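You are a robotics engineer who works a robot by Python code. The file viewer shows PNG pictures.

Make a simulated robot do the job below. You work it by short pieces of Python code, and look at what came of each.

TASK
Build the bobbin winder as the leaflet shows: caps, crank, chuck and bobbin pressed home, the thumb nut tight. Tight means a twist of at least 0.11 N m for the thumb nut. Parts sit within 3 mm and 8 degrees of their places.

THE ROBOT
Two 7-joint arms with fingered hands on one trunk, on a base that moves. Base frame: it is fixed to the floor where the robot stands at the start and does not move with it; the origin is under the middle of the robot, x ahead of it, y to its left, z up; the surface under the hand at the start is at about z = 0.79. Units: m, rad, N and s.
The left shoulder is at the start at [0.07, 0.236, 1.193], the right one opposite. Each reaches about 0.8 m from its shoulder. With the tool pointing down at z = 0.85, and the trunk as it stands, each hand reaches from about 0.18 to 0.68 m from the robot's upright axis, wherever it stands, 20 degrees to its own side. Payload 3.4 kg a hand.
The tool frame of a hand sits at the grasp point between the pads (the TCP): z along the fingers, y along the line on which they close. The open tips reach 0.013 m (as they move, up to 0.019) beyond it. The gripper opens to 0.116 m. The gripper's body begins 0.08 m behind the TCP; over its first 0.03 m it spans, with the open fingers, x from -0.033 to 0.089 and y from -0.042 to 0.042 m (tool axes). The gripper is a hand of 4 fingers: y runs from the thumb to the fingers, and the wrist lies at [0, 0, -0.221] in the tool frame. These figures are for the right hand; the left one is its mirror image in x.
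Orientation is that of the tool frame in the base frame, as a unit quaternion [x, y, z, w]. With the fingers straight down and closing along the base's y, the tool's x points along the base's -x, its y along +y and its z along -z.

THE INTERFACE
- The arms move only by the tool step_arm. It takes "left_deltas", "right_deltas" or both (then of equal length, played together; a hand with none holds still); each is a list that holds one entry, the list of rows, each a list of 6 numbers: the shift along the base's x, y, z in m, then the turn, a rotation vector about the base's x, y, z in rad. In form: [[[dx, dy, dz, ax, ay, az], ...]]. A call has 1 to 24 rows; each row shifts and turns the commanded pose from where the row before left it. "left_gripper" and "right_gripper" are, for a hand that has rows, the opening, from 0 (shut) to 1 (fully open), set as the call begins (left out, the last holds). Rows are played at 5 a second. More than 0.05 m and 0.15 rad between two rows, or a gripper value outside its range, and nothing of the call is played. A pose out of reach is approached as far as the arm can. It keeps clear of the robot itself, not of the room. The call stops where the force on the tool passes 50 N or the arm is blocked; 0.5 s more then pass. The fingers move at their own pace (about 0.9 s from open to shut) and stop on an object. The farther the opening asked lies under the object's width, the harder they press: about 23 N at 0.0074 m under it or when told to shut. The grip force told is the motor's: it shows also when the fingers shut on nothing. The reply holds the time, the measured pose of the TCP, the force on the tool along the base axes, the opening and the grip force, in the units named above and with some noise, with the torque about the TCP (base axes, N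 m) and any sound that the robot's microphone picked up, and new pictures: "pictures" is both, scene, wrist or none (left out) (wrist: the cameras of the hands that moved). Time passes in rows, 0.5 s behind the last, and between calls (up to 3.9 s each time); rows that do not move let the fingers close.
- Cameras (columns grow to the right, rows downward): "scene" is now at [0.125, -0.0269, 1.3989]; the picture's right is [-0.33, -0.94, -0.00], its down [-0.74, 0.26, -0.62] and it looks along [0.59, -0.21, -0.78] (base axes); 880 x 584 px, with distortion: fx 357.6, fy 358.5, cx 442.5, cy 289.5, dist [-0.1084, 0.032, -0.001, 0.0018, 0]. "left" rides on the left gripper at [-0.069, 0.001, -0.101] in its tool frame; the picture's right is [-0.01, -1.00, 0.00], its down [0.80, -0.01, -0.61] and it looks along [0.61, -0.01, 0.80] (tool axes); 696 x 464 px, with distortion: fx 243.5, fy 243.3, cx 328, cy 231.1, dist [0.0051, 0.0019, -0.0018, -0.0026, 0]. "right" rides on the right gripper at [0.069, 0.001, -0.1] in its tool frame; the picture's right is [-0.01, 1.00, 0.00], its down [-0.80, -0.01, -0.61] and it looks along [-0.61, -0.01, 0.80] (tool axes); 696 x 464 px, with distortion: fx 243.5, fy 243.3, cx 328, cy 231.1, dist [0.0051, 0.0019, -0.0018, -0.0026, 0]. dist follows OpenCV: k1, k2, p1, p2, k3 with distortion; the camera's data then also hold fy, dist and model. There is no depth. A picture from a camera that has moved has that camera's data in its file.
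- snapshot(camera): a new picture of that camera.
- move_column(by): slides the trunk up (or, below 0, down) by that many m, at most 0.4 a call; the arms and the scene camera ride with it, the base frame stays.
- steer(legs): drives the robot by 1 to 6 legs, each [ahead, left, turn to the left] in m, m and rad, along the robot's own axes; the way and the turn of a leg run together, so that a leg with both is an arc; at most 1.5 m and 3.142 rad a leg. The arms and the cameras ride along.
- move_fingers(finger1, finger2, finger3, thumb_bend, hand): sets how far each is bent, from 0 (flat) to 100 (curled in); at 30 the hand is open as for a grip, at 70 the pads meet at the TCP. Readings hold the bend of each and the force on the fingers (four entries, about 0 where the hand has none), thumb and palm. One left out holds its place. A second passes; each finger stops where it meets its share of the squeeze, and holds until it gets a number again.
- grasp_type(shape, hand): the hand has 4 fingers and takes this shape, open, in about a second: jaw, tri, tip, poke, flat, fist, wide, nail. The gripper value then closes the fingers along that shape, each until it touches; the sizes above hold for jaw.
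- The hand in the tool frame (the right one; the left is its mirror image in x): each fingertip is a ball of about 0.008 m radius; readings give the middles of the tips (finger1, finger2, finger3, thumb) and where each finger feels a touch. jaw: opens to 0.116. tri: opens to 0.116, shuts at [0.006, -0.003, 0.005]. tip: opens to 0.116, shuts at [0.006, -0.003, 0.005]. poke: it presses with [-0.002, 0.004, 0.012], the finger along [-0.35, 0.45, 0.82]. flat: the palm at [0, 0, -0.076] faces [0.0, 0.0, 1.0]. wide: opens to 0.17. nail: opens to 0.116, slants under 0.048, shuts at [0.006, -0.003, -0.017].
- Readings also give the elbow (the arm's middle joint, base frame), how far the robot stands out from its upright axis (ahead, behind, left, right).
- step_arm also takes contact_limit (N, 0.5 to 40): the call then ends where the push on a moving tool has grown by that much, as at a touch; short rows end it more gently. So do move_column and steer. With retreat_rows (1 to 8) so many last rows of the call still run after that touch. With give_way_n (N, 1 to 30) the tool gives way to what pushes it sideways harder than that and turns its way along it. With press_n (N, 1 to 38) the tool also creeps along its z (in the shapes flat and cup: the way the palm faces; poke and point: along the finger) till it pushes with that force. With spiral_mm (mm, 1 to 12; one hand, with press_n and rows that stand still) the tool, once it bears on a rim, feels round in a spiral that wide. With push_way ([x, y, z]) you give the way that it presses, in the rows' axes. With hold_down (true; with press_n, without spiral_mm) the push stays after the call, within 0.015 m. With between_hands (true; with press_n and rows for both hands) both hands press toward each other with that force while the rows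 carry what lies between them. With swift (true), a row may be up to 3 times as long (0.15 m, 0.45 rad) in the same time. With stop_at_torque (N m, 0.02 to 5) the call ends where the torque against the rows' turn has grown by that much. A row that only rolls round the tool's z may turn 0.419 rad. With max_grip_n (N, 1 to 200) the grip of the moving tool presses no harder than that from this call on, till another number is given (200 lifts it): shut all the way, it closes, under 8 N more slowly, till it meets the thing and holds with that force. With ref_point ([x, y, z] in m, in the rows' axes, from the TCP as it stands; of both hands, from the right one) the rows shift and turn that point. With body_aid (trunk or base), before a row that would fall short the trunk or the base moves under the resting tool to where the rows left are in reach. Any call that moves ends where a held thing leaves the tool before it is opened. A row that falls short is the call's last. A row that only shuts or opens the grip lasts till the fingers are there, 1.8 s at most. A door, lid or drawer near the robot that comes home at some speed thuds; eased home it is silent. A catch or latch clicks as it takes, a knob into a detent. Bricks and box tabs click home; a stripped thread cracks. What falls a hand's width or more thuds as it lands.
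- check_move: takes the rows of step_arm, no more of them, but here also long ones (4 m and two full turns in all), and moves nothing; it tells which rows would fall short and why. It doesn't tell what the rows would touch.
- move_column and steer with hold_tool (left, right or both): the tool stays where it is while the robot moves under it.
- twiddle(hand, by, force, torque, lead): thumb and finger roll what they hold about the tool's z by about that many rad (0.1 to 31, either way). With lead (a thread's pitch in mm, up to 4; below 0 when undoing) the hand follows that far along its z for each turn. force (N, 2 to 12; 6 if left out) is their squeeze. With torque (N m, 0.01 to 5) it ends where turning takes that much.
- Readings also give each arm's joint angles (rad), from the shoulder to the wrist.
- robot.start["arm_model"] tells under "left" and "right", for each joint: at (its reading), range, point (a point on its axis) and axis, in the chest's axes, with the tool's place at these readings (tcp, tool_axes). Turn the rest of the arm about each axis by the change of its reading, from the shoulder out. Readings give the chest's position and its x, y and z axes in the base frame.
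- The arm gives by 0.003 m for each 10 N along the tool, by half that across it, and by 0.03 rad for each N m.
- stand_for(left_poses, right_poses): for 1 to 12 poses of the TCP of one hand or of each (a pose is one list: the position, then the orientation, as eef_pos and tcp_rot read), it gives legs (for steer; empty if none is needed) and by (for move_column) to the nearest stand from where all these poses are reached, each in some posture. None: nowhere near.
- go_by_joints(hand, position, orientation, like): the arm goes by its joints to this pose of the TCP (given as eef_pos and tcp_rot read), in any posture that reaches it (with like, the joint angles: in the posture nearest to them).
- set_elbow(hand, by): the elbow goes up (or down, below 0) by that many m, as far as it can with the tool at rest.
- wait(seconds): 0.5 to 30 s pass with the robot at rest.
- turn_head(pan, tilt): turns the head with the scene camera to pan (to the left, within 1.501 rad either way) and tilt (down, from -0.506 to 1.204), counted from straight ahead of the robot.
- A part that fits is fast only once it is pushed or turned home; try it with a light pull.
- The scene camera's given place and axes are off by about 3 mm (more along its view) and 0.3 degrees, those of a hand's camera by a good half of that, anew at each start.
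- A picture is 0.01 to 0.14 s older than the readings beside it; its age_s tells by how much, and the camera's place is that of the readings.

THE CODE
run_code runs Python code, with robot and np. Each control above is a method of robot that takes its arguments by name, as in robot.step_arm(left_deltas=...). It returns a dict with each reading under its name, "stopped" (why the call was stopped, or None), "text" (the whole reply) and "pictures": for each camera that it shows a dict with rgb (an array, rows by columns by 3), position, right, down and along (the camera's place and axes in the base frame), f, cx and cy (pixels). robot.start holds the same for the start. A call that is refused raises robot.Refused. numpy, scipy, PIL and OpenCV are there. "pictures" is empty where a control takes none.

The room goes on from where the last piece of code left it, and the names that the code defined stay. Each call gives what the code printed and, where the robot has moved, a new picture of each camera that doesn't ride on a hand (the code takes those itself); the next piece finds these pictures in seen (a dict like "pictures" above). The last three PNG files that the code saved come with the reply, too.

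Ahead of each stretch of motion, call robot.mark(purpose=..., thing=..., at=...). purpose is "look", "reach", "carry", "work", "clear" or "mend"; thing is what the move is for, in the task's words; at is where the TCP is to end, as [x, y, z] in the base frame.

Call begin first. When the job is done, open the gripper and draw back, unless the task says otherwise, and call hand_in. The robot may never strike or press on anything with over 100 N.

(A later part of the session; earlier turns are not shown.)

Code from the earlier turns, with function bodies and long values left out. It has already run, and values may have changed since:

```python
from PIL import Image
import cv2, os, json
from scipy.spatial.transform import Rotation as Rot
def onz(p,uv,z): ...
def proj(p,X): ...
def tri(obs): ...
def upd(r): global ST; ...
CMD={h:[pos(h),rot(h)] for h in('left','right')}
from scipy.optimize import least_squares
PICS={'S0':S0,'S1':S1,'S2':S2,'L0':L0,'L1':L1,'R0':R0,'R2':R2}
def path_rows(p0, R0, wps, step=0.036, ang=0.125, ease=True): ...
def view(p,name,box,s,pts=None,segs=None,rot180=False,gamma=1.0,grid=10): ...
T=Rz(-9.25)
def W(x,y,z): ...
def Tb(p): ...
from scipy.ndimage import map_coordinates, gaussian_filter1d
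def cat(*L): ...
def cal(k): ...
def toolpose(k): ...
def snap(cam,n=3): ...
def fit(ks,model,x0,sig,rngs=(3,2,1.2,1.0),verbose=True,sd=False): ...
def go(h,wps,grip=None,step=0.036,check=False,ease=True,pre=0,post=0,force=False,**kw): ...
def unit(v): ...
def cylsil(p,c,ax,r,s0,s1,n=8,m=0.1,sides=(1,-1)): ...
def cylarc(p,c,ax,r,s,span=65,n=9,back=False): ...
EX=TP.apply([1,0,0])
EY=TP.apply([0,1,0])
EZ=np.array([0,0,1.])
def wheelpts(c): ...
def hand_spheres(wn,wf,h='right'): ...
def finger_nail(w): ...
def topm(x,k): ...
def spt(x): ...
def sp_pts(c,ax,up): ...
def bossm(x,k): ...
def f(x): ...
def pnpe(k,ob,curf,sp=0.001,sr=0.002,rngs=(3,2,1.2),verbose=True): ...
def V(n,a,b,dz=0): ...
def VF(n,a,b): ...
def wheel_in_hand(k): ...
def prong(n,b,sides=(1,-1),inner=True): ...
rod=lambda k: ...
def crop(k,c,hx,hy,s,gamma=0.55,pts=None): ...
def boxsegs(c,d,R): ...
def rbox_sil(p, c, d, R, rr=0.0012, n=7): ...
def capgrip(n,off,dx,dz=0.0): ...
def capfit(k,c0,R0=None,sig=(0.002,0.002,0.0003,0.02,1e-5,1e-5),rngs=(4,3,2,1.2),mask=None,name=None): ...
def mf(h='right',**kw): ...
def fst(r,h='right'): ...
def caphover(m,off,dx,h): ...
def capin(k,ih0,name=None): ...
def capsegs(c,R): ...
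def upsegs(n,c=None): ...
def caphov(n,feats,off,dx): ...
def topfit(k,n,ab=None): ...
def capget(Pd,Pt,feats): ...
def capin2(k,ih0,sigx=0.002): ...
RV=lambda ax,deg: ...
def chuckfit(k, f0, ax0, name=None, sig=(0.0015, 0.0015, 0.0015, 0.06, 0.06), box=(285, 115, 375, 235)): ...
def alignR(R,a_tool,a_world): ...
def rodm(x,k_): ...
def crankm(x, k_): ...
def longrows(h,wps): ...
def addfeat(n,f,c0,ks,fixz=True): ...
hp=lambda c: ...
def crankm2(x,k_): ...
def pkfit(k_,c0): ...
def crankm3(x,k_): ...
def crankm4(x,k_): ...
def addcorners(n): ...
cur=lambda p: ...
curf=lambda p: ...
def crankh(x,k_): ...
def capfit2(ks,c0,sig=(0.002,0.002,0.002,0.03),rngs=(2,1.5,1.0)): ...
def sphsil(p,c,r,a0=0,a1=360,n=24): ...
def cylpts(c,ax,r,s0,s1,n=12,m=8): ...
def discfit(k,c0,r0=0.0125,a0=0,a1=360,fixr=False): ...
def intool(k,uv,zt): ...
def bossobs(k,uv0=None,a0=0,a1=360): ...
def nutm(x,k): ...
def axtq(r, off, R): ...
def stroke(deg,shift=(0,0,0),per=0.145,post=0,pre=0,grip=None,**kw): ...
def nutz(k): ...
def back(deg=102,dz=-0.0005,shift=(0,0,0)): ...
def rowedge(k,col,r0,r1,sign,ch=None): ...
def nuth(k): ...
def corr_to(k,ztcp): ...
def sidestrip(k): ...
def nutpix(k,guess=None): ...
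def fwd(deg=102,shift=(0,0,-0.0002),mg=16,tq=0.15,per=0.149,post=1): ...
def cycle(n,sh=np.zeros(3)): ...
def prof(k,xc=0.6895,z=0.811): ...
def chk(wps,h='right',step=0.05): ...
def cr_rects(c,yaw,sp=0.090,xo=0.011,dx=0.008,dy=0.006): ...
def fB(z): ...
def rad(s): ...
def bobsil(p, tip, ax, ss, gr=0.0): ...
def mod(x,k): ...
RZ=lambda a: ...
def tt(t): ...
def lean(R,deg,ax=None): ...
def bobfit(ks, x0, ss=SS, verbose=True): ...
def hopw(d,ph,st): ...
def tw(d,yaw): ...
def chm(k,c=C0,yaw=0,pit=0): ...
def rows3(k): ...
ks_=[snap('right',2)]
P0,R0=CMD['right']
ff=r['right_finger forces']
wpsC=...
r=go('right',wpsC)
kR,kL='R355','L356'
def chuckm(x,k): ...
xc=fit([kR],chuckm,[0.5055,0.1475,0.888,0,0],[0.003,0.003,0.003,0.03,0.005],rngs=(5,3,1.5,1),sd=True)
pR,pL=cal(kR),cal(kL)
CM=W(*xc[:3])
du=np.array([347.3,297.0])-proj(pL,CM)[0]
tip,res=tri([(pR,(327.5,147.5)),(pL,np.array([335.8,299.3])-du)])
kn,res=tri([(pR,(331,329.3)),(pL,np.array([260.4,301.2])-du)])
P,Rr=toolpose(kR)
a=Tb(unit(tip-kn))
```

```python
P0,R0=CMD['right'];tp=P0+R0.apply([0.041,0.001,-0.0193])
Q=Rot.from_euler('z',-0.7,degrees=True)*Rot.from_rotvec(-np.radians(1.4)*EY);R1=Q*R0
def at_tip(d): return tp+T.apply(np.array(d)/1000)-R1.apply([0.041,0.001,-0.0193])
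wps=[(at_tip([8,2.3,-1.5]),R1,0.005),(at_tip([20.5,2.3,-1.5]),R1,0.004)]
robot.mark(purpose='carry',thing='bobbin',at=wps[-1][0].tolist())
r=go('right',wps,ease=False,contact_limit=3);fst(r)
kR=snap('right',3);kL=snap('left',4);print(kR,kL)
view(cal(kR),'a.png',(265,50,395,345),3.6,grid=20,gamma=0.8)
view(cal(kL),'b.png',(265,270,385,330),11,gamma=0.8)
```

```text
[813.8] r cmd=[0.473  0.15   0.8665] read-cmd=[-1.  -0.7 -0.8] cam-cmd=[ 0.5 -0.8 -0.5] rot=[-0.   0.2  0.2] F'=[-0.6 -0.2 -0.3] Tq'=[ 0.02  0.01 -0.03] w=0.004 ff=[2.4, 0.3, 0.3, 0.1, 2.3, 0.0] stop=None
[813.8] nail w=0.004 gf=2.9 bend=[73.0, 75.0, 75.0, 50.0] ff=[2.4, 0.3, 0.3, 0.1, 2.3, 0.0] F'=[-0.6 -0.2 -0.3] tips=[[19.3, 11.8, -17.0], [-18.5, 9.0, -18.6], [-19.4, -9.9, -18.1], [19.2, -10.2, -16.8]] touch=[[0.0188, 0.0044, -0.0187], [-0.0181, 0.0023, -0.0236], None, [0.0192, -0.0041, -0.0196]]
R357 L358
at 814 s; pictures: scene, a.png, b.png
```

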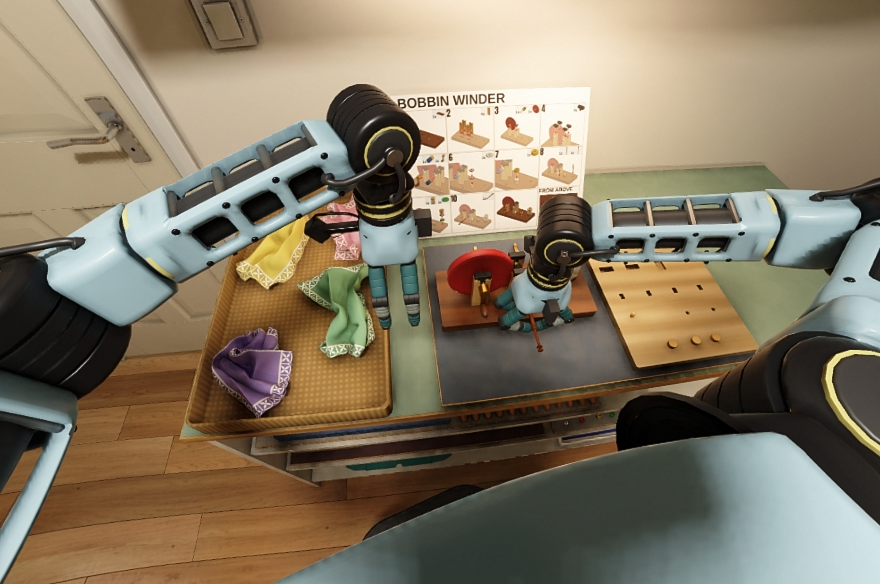

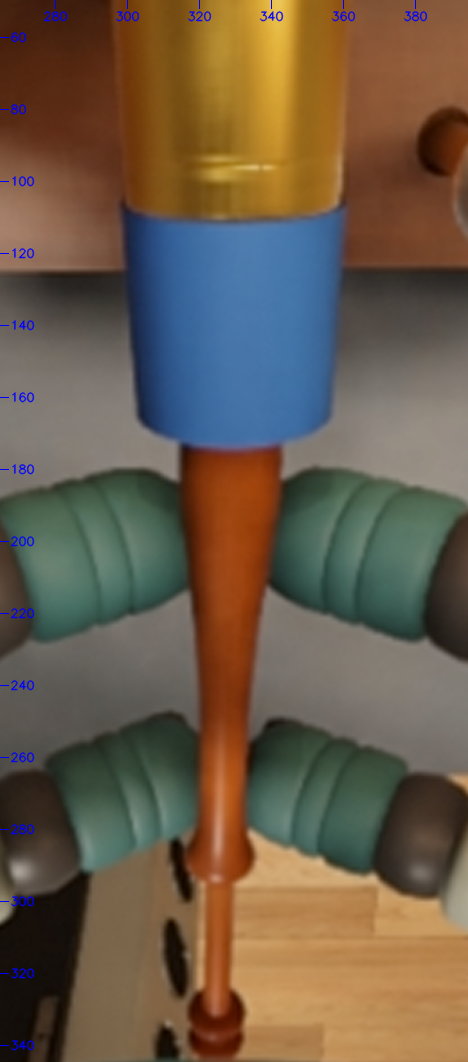

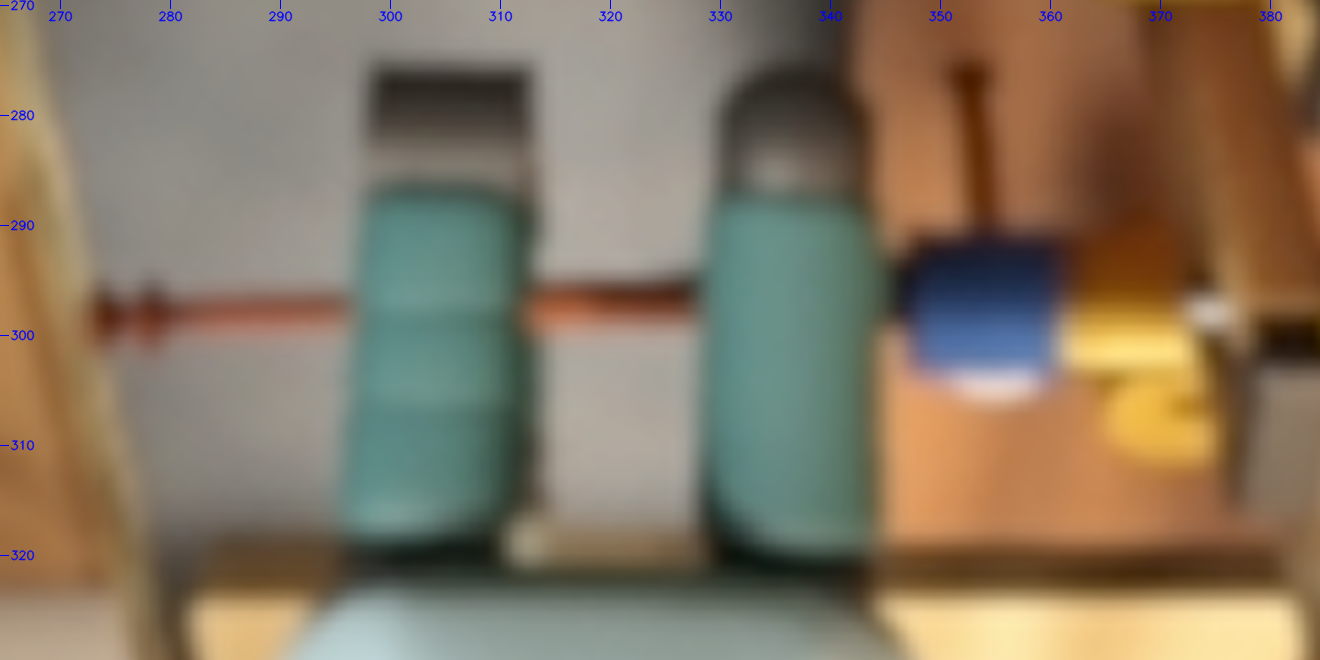

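```python
def relfit(kR,kL,mouth_uv,knob_uv,Lknob,Lwaist,Lchuck):
    pR,pL=cal(kR),cal(kL);P,Rr=toolpose(kR)
    def cm(x,k):
        p=cal(k);c=W(*x[:3]);ax=unit(T.apply([1,x[3],0]))
        return cat(cylsil(p,c,ax,0.0092,0.002,0.015,8),cylarc(p,c,ax,0.0090,0.0,50),cylarc(p,c,ax,0.0092,0.018,50))
    m0=Tb(onz(pR,mouth_uv,0.8885))
    xc=fit([kR],cm,[m0[0],m0[1],0.8885,0],[0.002,0.002,0.003,0.03],rngs=(4,2,1.2,1),sd=True);print('mouth',xc.round(4))
    CM=W(*xc[:3]);du=np.array(Lchuck)-proj(pL,CM+0.009*EX)[0];print('left off',du.round(2))
    kn,res=tri([(pR,knob_uv),(pL,np.array(Lknob)-du)]);print('disc',Tb(kn).round(4),res,'tool',(Rr.inv().apply(kn-P)*1000).round(1))
    return xc,CM,du,kn,cm
xc,CM,du,dsc,cm=relfit('R357','L358',(329.7,165.5),(324.6,331.3),(278.2,298.1),None,(354.3,297.15))
pR,pL=cal('R357'),cal('L358');P,Rr=toolpose('R357')
# bobbin axis: through the disc and a point on the handle
def f(z):
    a=unit(T.apply([1,z[0],z[1]]));out=[]
    for s,col in((0.018,328.6),(0.035,328.0),(0.0673,325.7)):
        out.append((proj(pR,dsc+a*(0.101-s))[0][0]-col)/0.4)
    out.append((proj(pL,dsc+a*(0.101-0.040))[0][1]+du[1]-296.85)/0.3)
    out.append((Rr.inv().apply(dsc+a*(0.101-0.022)-P)[2]+0.0195)/0.0007)
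    return out
s=least_squares(f,[0,0]);a=unit(T.apply([1,*s.x]));print(np.degrees(s.x),np.round(s.fun,1))
for ss in(0,0.012,0.022): print(ss,(Tb(dsc+a*(0.101-ss)-CM)*1000).round(1))
view(pR,'a.png',(280,90,380,200),8,grid=20,gamma=0.8,pts=cm(xc,'R357')[0])
```

```text
med res px 0.18 n 34 sd [0.11 0.11 0.37 9.86]
mouth [ 0.5087  0.1477  0.8884 -0.0089]
left off [-1.71 -0.41]
disc [0.4132 0.1512 0.8925] [array([0., 0.]), array([ 0., -0.])] tool [-59.7  -1.7 -27.8]
[-2.2026 -4.1355] [ 0.5 -0.8  0.7 -1.2 -1.3]
0 [ 5.2 -0.4 -3.2]
0.012 [-6.7  0.1 -2.3]
0.022 [-16.7   0.4  -1.6]
at 814 s; pictures: a.png
```

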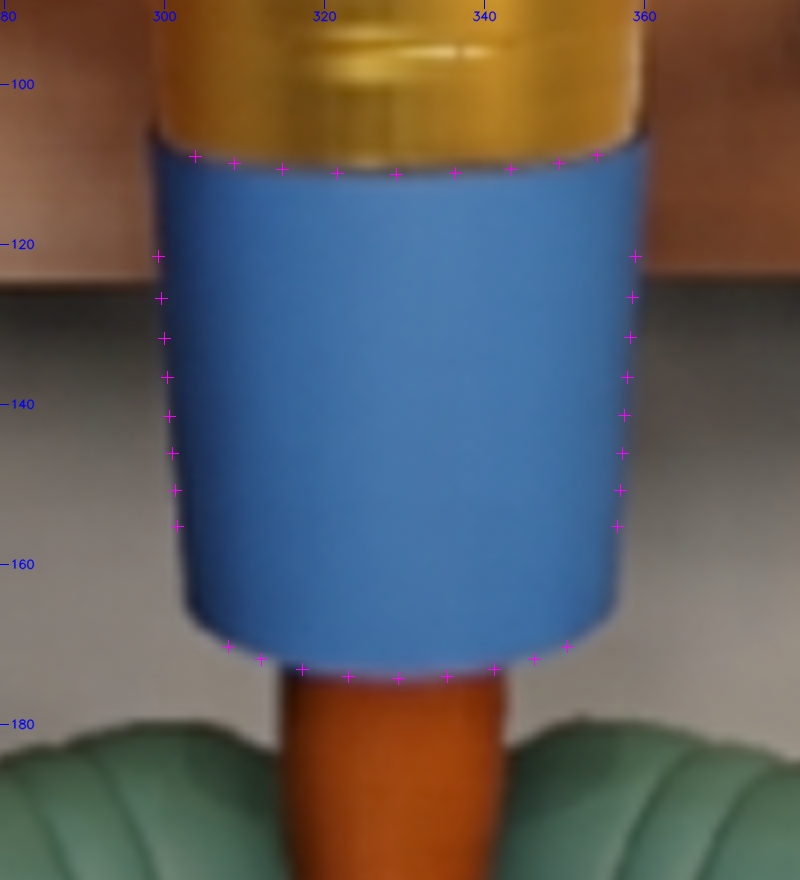

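```python
P0,R0=CMD['right'];FP=np.array([0.019,0.0005,-0.0195]);fp=P0+R0.apply(FP)
Q=Rot.from_euler('z',1.7,degrees=True)*Rot.from_rotvec(-np.radians(4.0)*EY);R1=Q*R0
def at_fp(d): return fp+T.apply(np.array(d)/1000)-R1.apply(FP)
wps=[(at_fp([1,-0.3,1.4]),R1,0.003),(at_fp([7,-0.3,1.4]),R1,0.003),(at_fp([11,-0.3,1.4]),R1,0.0015)]
robot.mark(purpose='work',thing='bobbin',at=wps[-1][0].tolist())
r=go('right',wps,ease=False,contact_limit=2.5);fst(r)
kR=snap('right',3);kL=snap('left',4);print(kR,kL)
view(cal(kR),'a.png',(265,50,395,355),3.6,grid=20,gamma=0.8)
view(cal(kL),'b.png',(265,270,385,330),11,gamma=0.8)
```

```text
[815.3] r cmd=[0.4854 0.1492 0.8667] read-cmd=[-1.1 -1.9 -0.4] cam-cmd=[ 0.6 -0.2  0.4] rot=[-0.1 -0.1  0.3] F'=[ 0.4 -1.   0.2] Tq'=[ 0.02 -0.01 -0.03] w=0.0036 ff=[2.5, 0.1, 0.1, 0.0, 2.3, 0.1] stop=None
[815.3] nail w=0.0036 gf=3.2 bend=[73.0, 75.0, 76.0, 50.0] ff=[2.5, 0.1, 0.1, 0.0, 2.3, 0.1] F'=[ 0.4 -1.   0.2] tips=[[19.3, 11.8, -17.0], [-18.9, 7.9, -19.2], [-18.8, -7.9, -19.3], [19.2, -10.2, -16.8]] touch=[[0.0203, 0.0037, -0.0184], None, None, [0.0189, -0.0028, -0.0196]]
R359 L360
at 815 s; pictures: scene, a.png, b.png
```

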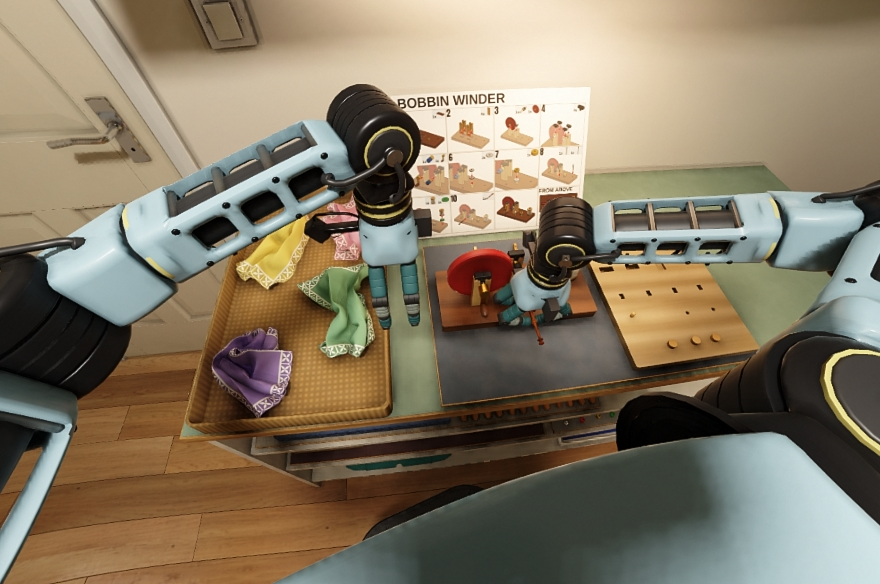

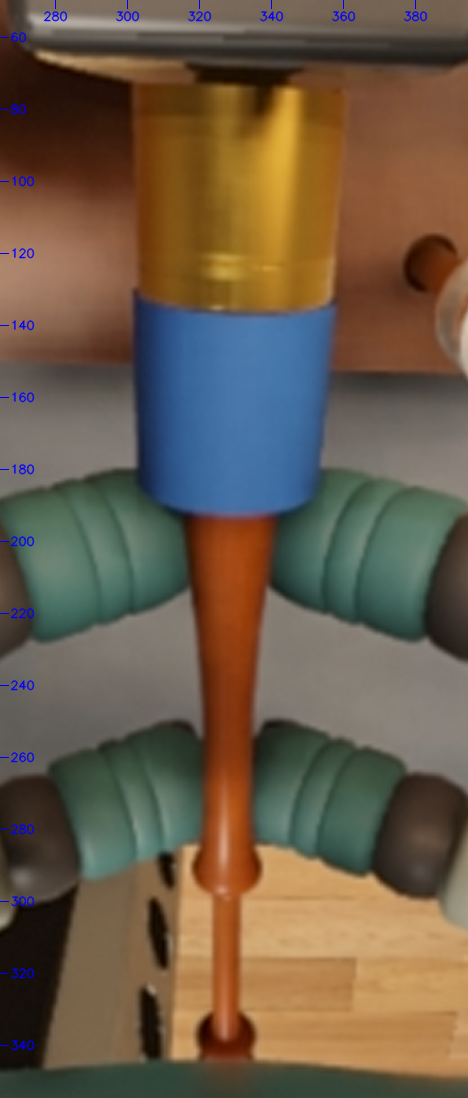

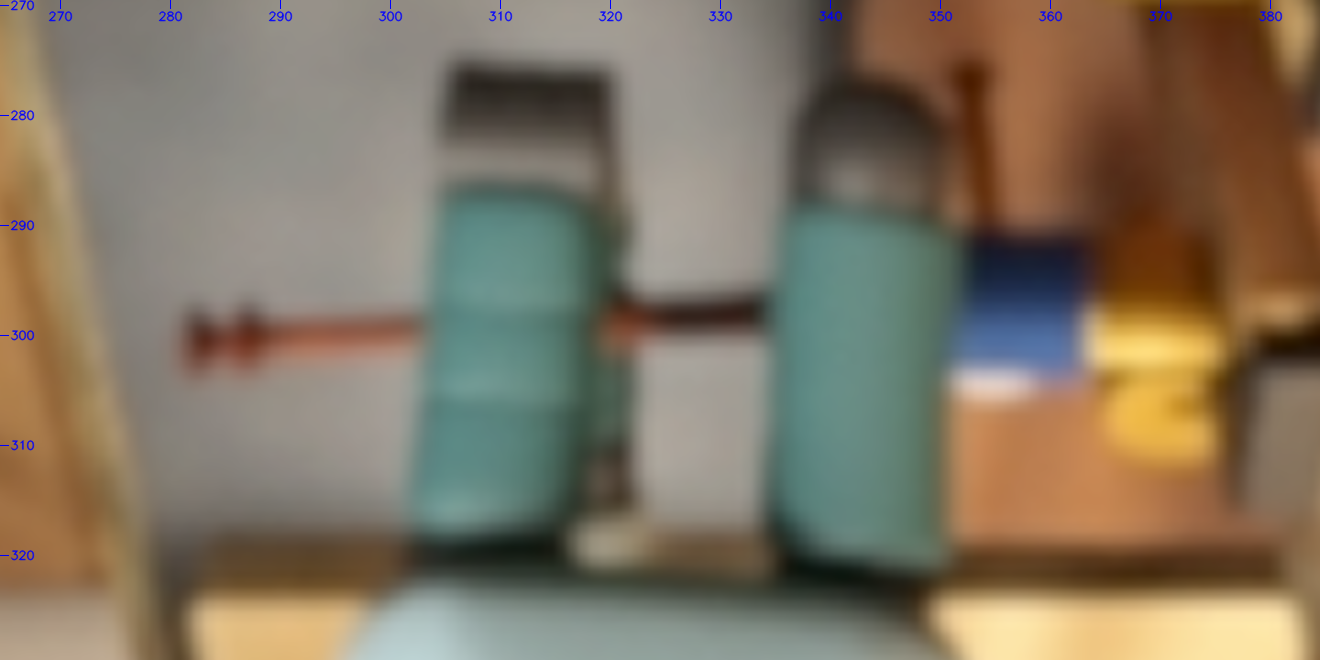

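```python
def relfit2(kR,kL,mouth_uv,collar_uv,Lneck,Ldisc,Lchuck,Lcol):
    pR,pL=cal(kR),cal(kL);P,Rr=toolpose(kR)
    def cm(x,k):
        p=cal(k);c=W(*x[:3]);ax=unit(T.apply([1,x[3],0]))
        return cat(cylsil(p,c,ax,0.0092,0.005,0.016,8),cylarc(p,c,ax,0.0090,0.0,50),cylarc(p,c,ax,0.0092,0.018,50),cylsil(p,c,ax,0.009,0.021,0.030,5))
    m0=Tb(onz(pR,mouth_uv,0.8885))
    xc=fit([kR],cm,[m0[0],m0[1],0.8885,0],[0.002,0.002,0.003,0.03],rngs=(4,2,1.2,1),sd=True);print('mouth',xc.round(4))
    CM=W(*xc[:3]);du=np.array([Lcol,Lchuck])-proj(pL,CM+0.018*EX)[0];print('left off',du.round(2))
    print('mouth in tool',(Rr.inv().apply(CM-P)*1000).round(1))
    return xc,CM,du
xc,CM,du=relfit2('R359','L360',(328,185),None,None,None,297.2,363.3)
pR,pL=cal('R359'),cal('L360');P,Rr=toolpose('R359')
dsc,res=tri([(pR,(327.6,338.5)),(pL,np.array((287,300.3))-du)]);print('disc',(Tb(dsc-CM)*1000).round(1),res)
def f(z):
    d=dsc+T.apply(z[2:5]);a=unit(T.apply([1,z[0],z[1]]));out=[]
    out+=list((proj(pR,d)[0]-(327.6,338.5))/0.8)+list((proj(pL,d)[0]+du-(287,300.3))/0.3)
    out+=list((proj(pR,d+a*(0.101-0.0673))[0]-(327.8,291))/(0.4,0.8))
    for s,col in((0.022,328.5),(0.04,328.2)): out.append((proj(pR,d+a*(0.101-s))[0][0]-col)/0.4)
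    out.append((proj(pL,d+a*(0.101-0.042))[0][1]+du[1]-298.5)/0.3)
    out.append((Rr.inv().apply(d+a*(0.101-0.022)-P)[2]+0.0195)/0.0007)
    return out
s=least_squares(f,np.zeros(5));a=unit(T.apply([1,*s.x[:2]]));d=dsc+T.apply(s.x[2:]);print(np.degrees(s.x[:2]),np.round(s.fun,1))
for ss in(0,0.012,0.022,0.06): print(ss,(Tb(d+a*(0.101-ss)-CM)*1000).round(1),(Rr.inv().apply(d+a*(0.101-ss)-P)*1000).round(1))
```

```text
med res px 0.19 n 44 sd [0.14 0.13 0.4  7.69]
mouth [ 0.5116  0.149   0.8897 -0.0162]
left off [-1.5  -0.51]
mouth in tool [ 27.6   0.7 -20.1]
disc [-87.   -1.6   4. ] [array([-0.1, -0.3]), array([-0.1,  0.1])]
[ 0.7511 -3.28  ] [-0.3 -0.4  0.   0.6  0.1  0.2  0.1  0.1 -1.5 -1.4]
0 [13.9 -0.2 -1.6] [ 41.3   1.3 -17.1]
0.012 [ 2.  -0.4 -0.9] [ 29.5   1.1 -19. ]
0.022 [-8.  -0.5 -0.4] [ 19.6   1.  -20.5]
0.06 [-45.9  -1.    1.8] [-18.    0.4 -26.3]
at 815 s; pictures: none, as the robot has not moved
```

```python
P0,R0=CMD['right'];FP=np.array([0.019,0.0008,-0.0203]);fp=P0+R0.apply(FP)
Q=Rot.from_euler('z',-1.2,degrees=True)*Rot.from_rotvec(-np.radians(4.5)*EY);R1=Q*R0
wps=[(at_fp([0,0.4,0.2]),R1,0.003)]
robot.mark(purpose='work',thing='bobbin',at=at_fp([7,0.4,0.2]).tolist())
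r=go('right',wps,ease=False,post=2,grip=0,max_grip_n=11);fst(r)
k1=snap('right',2);kL1=snap('left',3)
ff=r['right_finger forces']
if min(ff[0],ff[4])>5:
    r=go('right',[(at_fp([10,0.4,0.2]),R1,0.0012)],ease=False,contact_limit=6);fst(r);print(r.get('heard'))
kR=snap('right',3);kL=snap('left',4);print(k1,kL1,kR,kL)
Image.fromarray(np.hstack([view(cal(k),None,(265,50,395,355),3.4,grid=20,gamma=0.8) for k in(k1,kR)])).save('a.png')
Image.fromarray(np.vstack([view(cal(k),None,(270,275,400,320),10,gamma=0.8) for k in(kL1,kL)])).save('b.png')
```

```text
[816.1] r cmd=[0.4872 0.1499 0.8656] read-cmd=[-0.9 -1.  -0.6] cam-cmd=[ 1.6 -0.7  0.4] rot=[-0.2  0.2  0.3] F'=[-0.1  0.2 -0.4] Tq'=[-0.03 -0.02 -0.01] w=0.0031 ff=[4.4, 0.3, 0.2, 0.0, 4.3, 0.0] stop=None
[816.1] nail w=0.0031 gf=4.9 bend=[74.0, 76.0, 77.0, 51.0] ff=[4.4, 0.3, 0.2, 0.0, 4.3, 0.0] F'=[-0.1  0.2 -0.4] tips=[[19.0, 10.3, -16.5], [-18.9, 7.2, -20.2], [-19.2, -5.7, -20.7], [18.8, -8.6, -17.3]] touch=[[0.0186, 0.0045, -0.0193], None, None, [0.0197, -0.0037, -0.0193]]
R361 L362 R363 L364
at 816 s; pictures: scene, a.png, b.png
```

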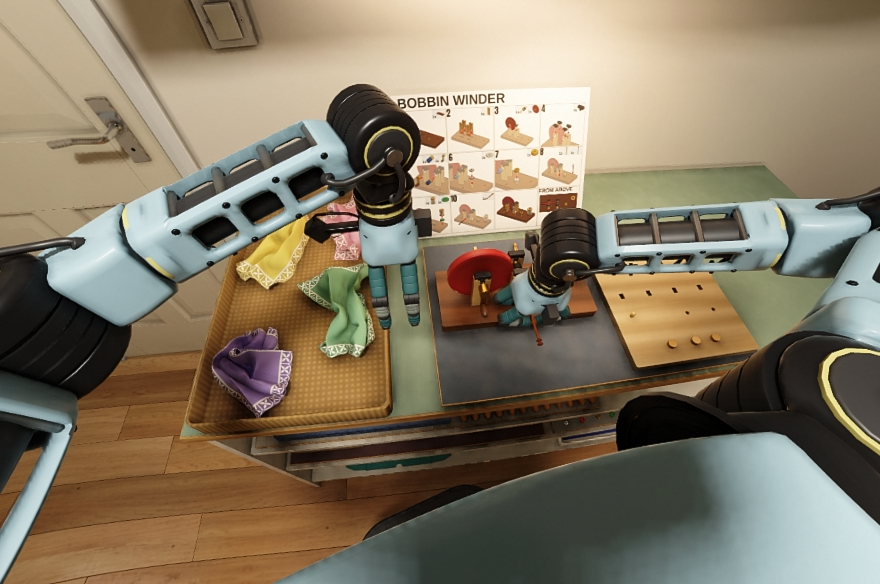

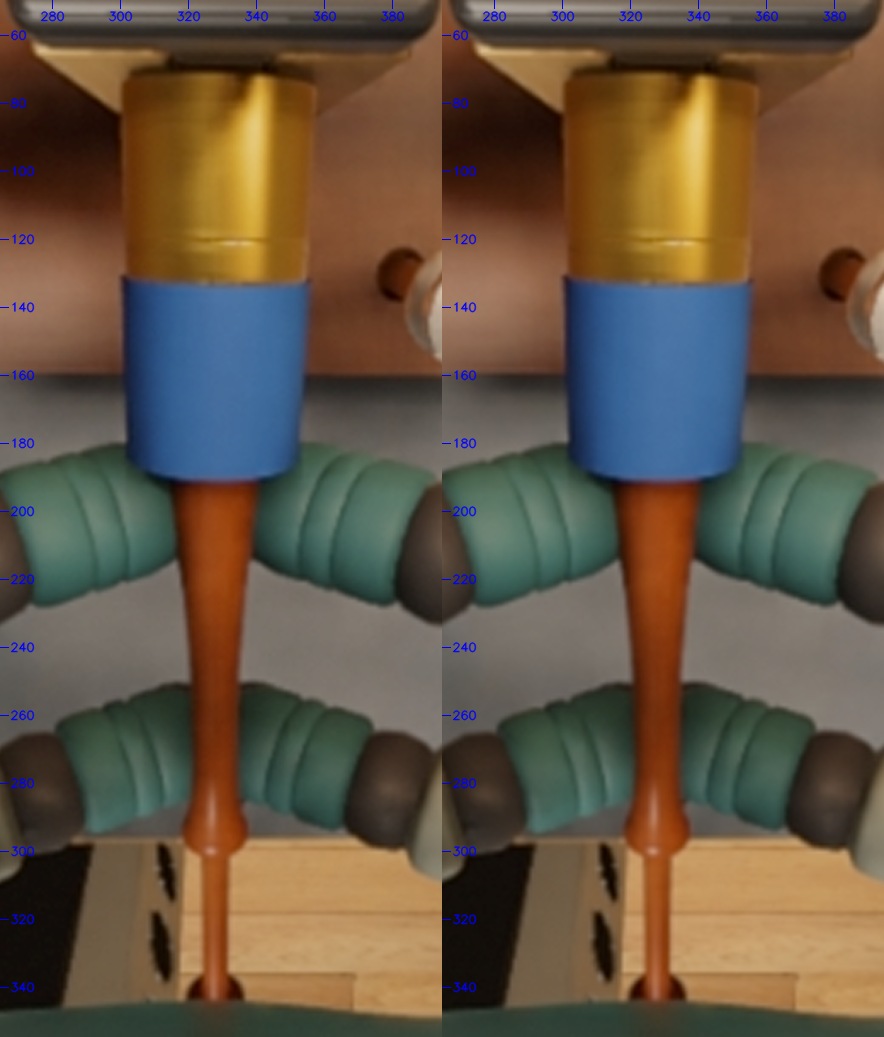

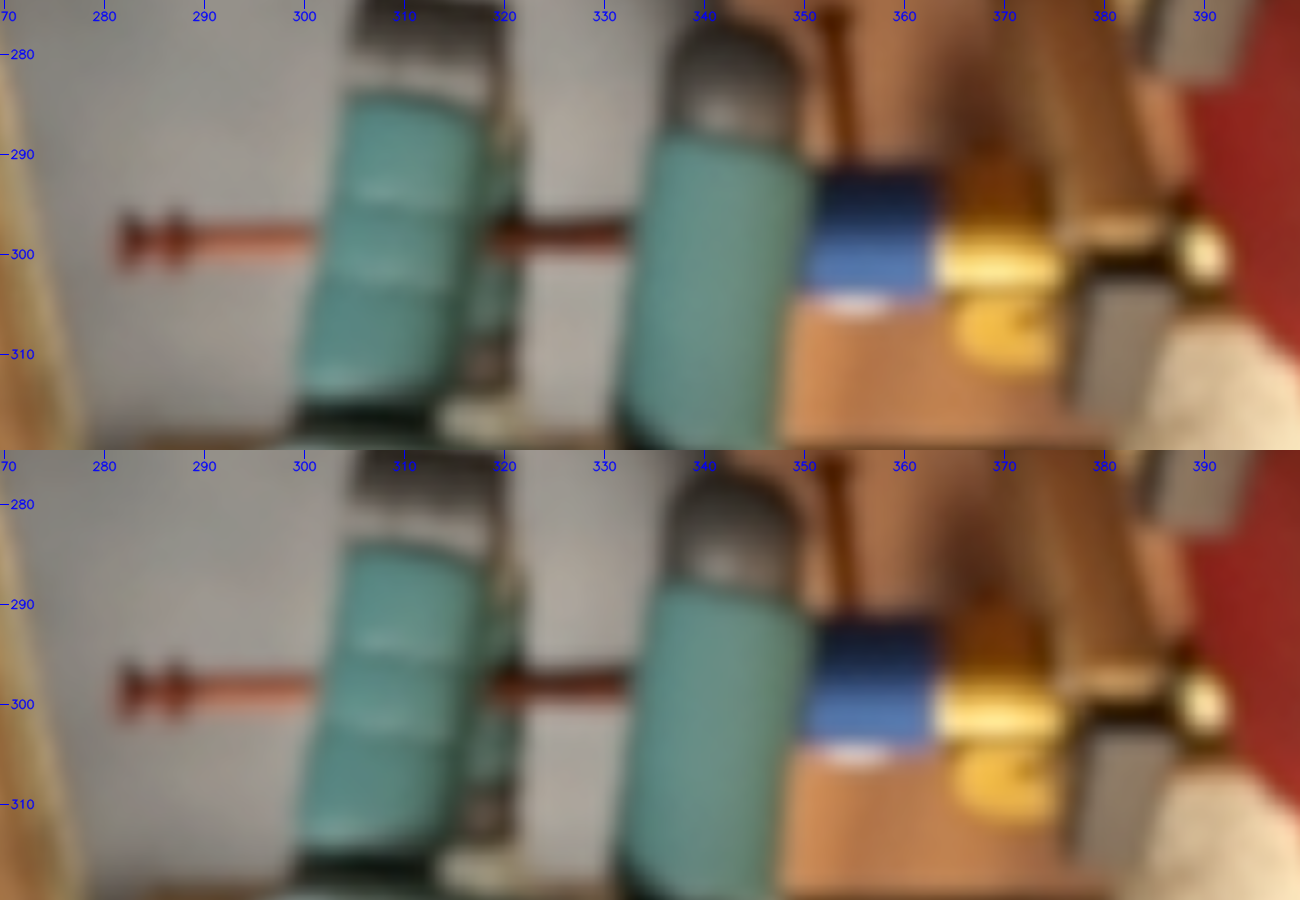

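```python
r=go('right',[(at_fp([9,0.4,0.2]),R1,0.0012)],ease=False,contact_limit=6);fst(r);print(r.get('heard'))
kR=snap('right',3);kL=snap('left',4);print(kR,kL)
Image.fromarray(np.hstack([view(cal(k),None,(265,50,395,355),3.4,grid=20,gamma=0.8) for k in('R363',kR)])).save('a.png')
Image.fromarray(np.vstack([view(cal(k),None,(270,275,400,320),10,gamma=0.8) for k in('L364',kL)])).save('b.png')
```

```text
[818.5] r cmd=[0.4962 0.1499 0.8656] read-cmd=[-1.9 -0.2 -1.4] cam-cmd=[-1.8  1.   0.2] rot=[ 0.  -0.   0.2] F'=[-3.4  0.6 -0.4] Tq'=[ 0.02 -0.08 -0.02] w=0.0002 ff=[0.1, 0.0, 0.0, 0.1, 0.1, 0.0] stop=stopped in row 8 (right hand): the force on the tool changed by as muc heard: snap
[818.5] nail w=0.0002 gf=10.8 bend=[78.0, 78.0, 78.0, 55.0] ff=[0.1, 0.0, 0.0, 0.1, 0.1, 0.0] F'=[-3.4  0.6 -0.4] tips=[[18.8, 4.5, -20.0], [-19.3, 5.0, -20.2], [-18.7, -3.6, -20.2], [18.3, -4.9, -18.6]] touch=None
snap
R365 L366
at 819 s; pictures: scene, a.png, b.png
```

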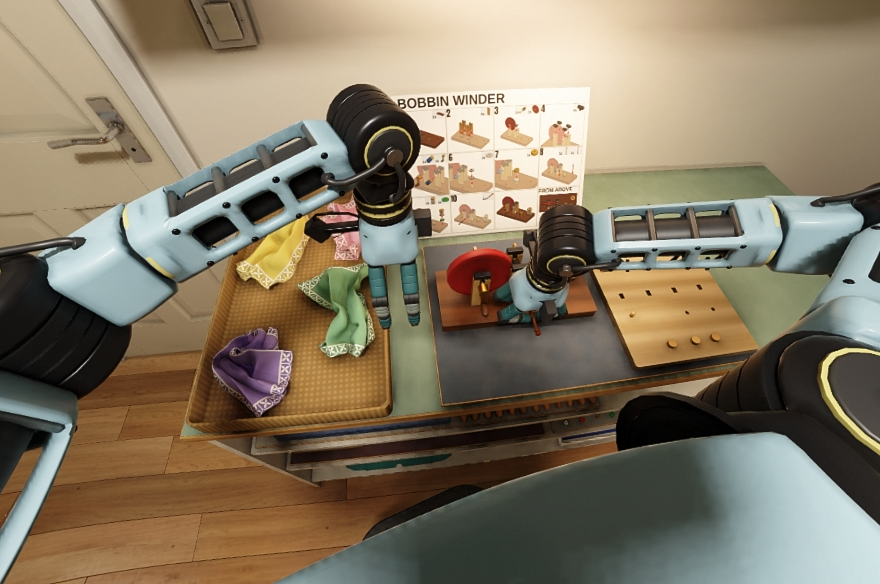

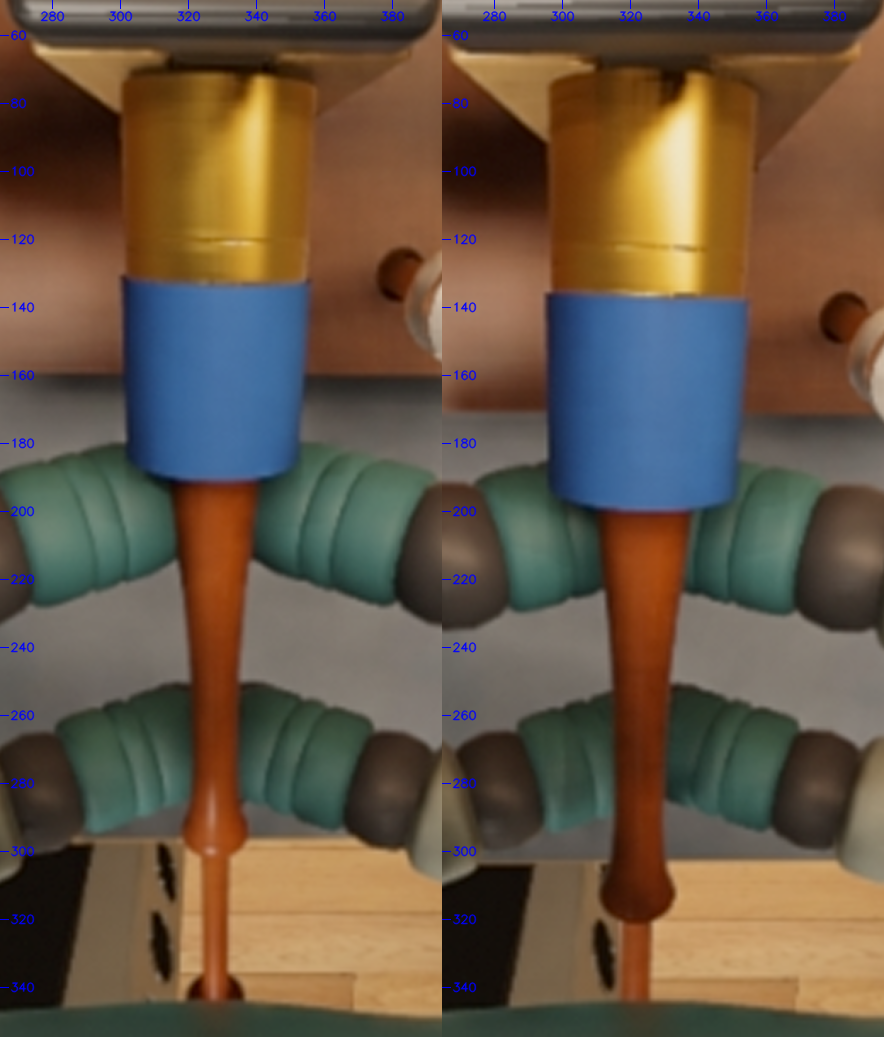

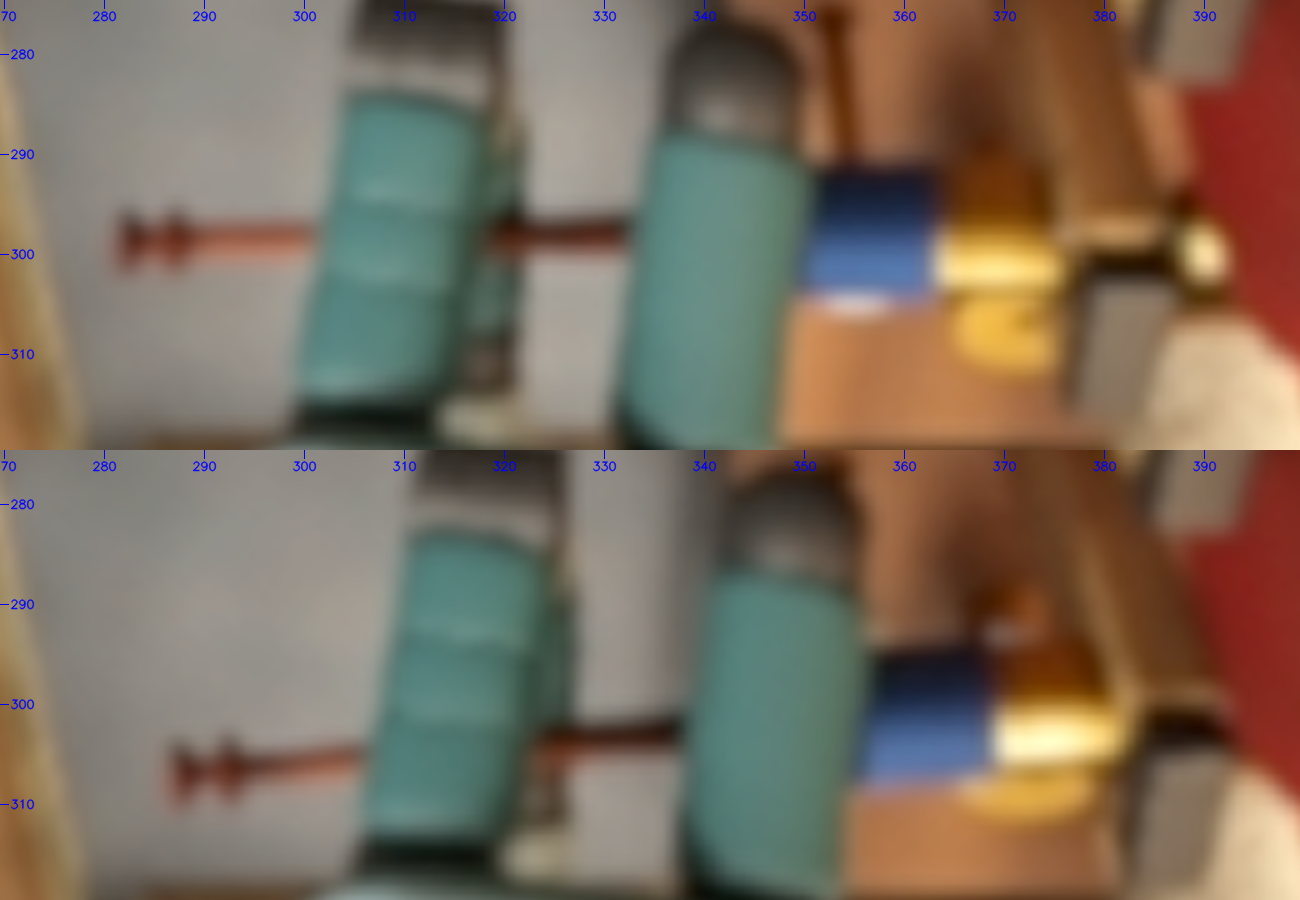

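```python
P0,R0=CMD['right'];print(Tb(P0))
wps=[(P0+T.apply([-0.003,0,-0.002]),R0,0.002),(P0+T.apply([-0.007,0,-0.010]),R0,0.0025)]
robot.mark(purpose='mend',thing='bobbin',at=wps[-1][0].tolist())
r=go('right',wps,ease=False,post=1);fst(r);print(r.get('heard'))
kR=snap('right',3);kL=snap('left',4);kS=snap('scene',3);print(kR,kL,kS)
Image.fromarray(PICS[kR]['rgb'].astype(np.uint8)).save('a.png')
Image.fromarray(np.vstack([view(cal(k),None,(270,255,430,320),8,gamma=0.8) for k in('L350','L366',kL)])).save('b.png')
```

```text
[0.4943 0.1503 0.865 ]
[820.4] r cmd=[0.4873 0.1503 0.855 ] read-cmd=[-1.3 -0.4 -0.5] cam-cmd=[0.7 0.6 1.3] rot=[-0.1  0.3 -0.1] F'=[-0.3 -0.5 -0.1] Tq'=[ 0.03 -0.01 -0.01] w=0.0002 ff=[0.0, 0.0, 0.0, 0.1, 0.0, 0.0] stop=None
[820.4] nail w=0.0002 gf=5.3 bend=[77.0, 77.0, 78.0, 56.0] ff=[0.0, 0.0, 0.0, 0.1, 0.0, 0.0] F'=[-0.3 -0.5 -0.1] tips=[[19.3, 3.3, -19.1], [-19.0, 5.5, -18.0], [-18.7, -3.9, -17.9], [19.2, -5.2, -18.3]] touch=None
None
R367 L368 S369
at 820 s; pictures: scene, a.png, b.png
```

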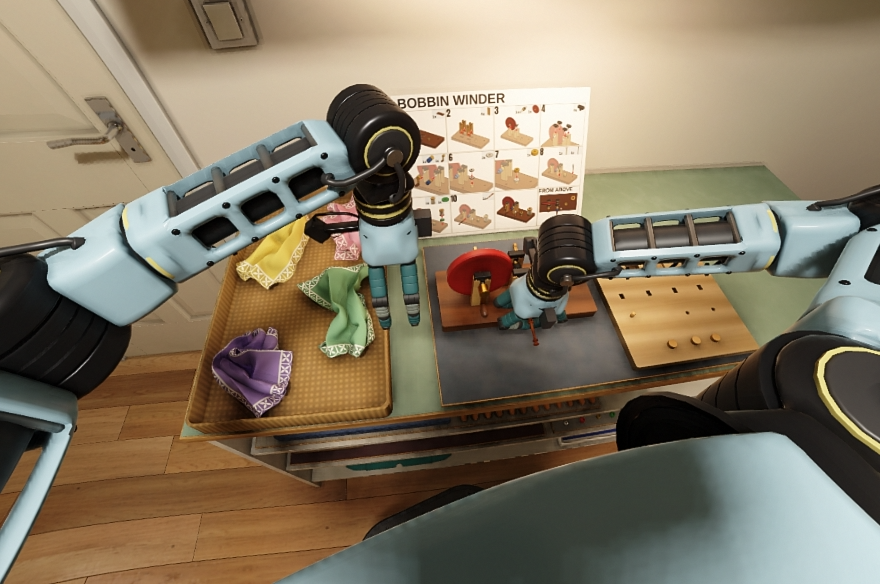

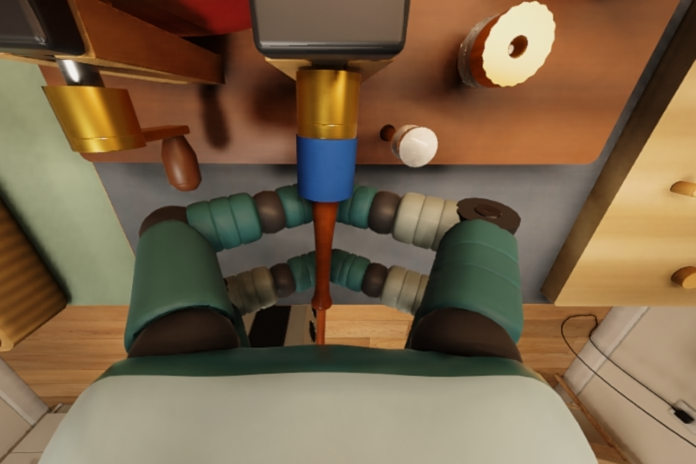

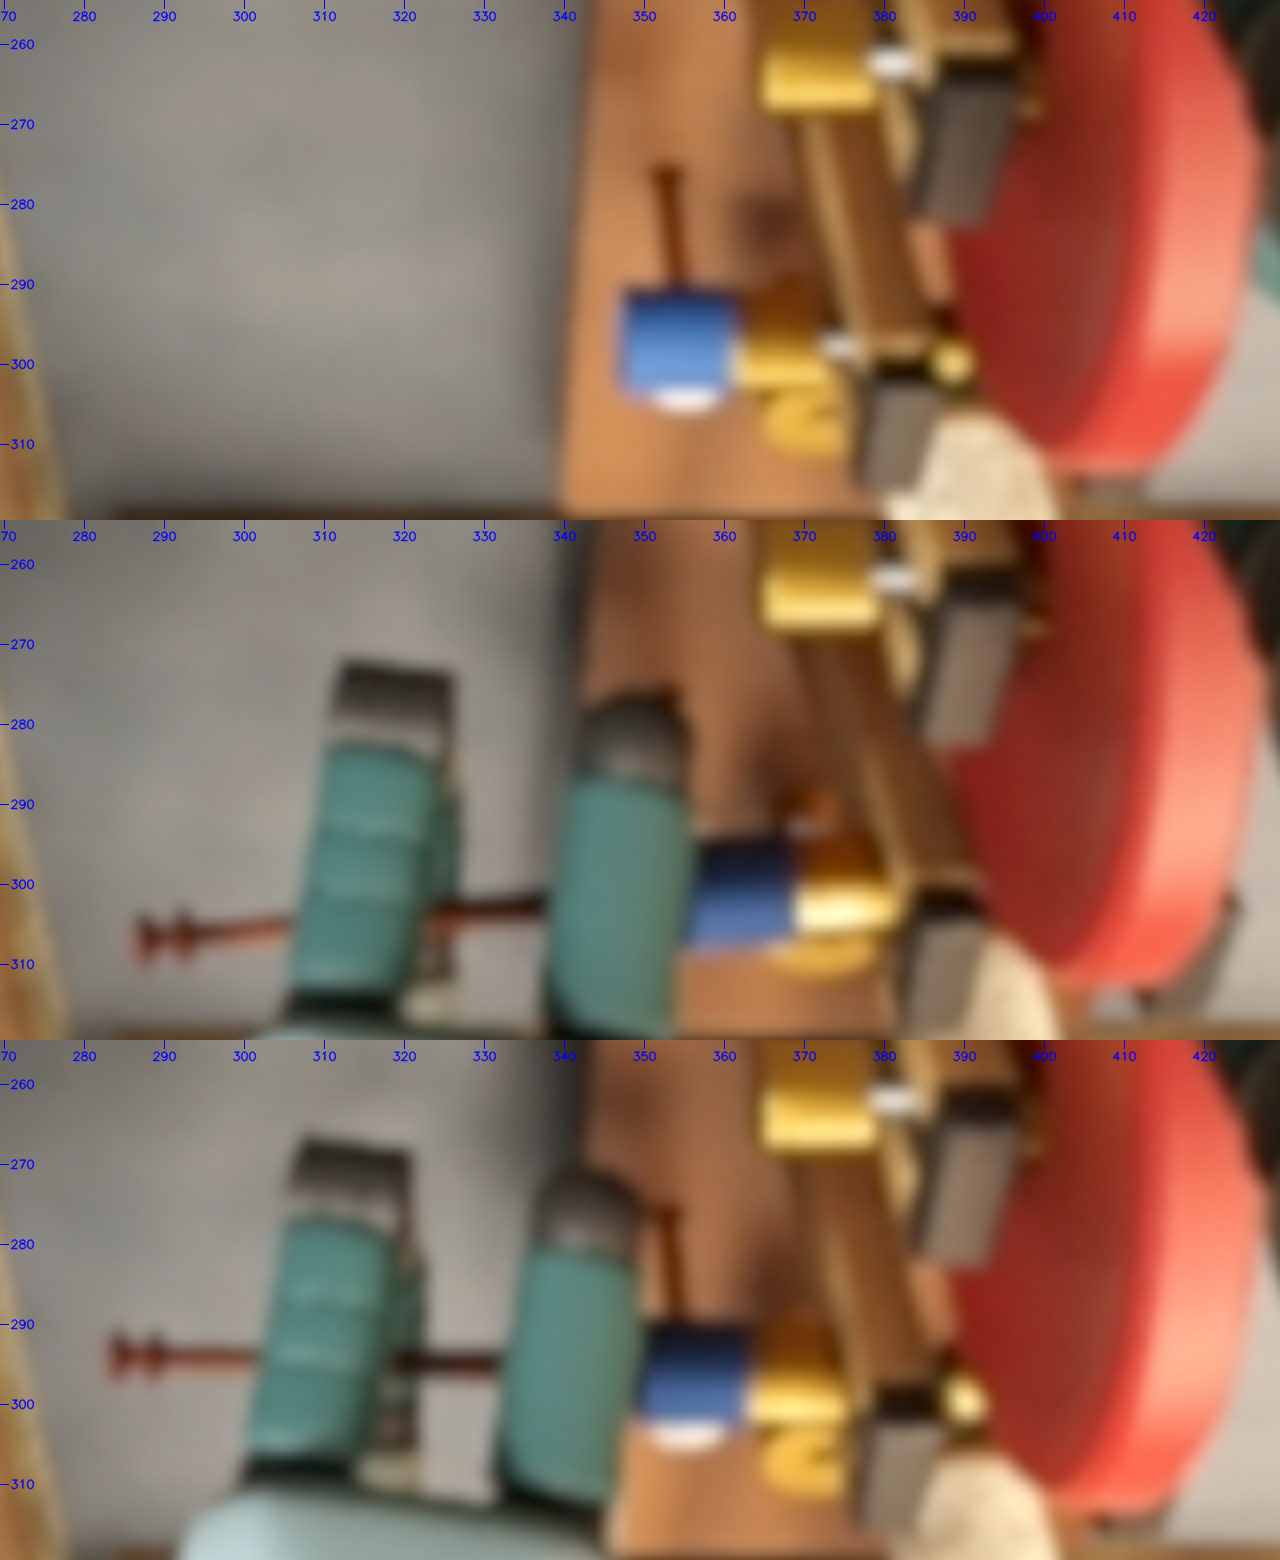

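```python
nU=unit(T.apply([0.527,0,1]));O=W(0.7623,0,0.7971)
def leafimg(k,y0,y1,u0,u1,res=0.00008):
    p=cal(k);Y,U=np.meshgrid(np.arange(y0,y1,-res),np.arange(u1,u0,-res))
    X=O+Y.ravel()[:,None]*EY+U.ravel()[:,None]*nU
    uv=proj(p,X).astype(np.float32).reshape(*Y.shape,2);return cv2.remap(p['rgb'].astype(np.uint8),uv[...,0],uv[...,1],cv2.INTER_CUBIC)
cands=[]
for k in PICS:
    if k[0]=='R':
        p=cal(k);c=O-0.04*EY+0.04*nU
        if (c-p['position'])@p['along']<0.03: continue
        uv=proj(p,[c,c+0.01*nU,c+0.01*EY])
        if 25<uv[0,0]<670 and 25<uv[0,1]<200: cands.append((round(float(np.linalg.norm(uv[1]-uv[0])),1),k))
cands.sort(reverse=True);print(cands[:12])
ims=[leafimg(k,0.025,-0.095,0.0,0.085,0.00014) for k in['R311','R318']+[c[1] for c in cands[:2]]]
Image.fromarray(np.vstack([np.hstack(ims[:2]),np.hstack(ims[2:])])).save('a.png')
```

```text
[(19.6, 'R303'), (11.3, 'R181'), (11.2, 'R183'), (11.2, 'R178'), (11.1, 'R176'), (11.0, 'R187'), (10.9, 'R191'), (10.9, 'R184'), (10.8, 'R173'), (9.6, 'R214'), (9.6, 'R212'), (9.6, 'R210')]
at 820 s; pictures: a.png
```

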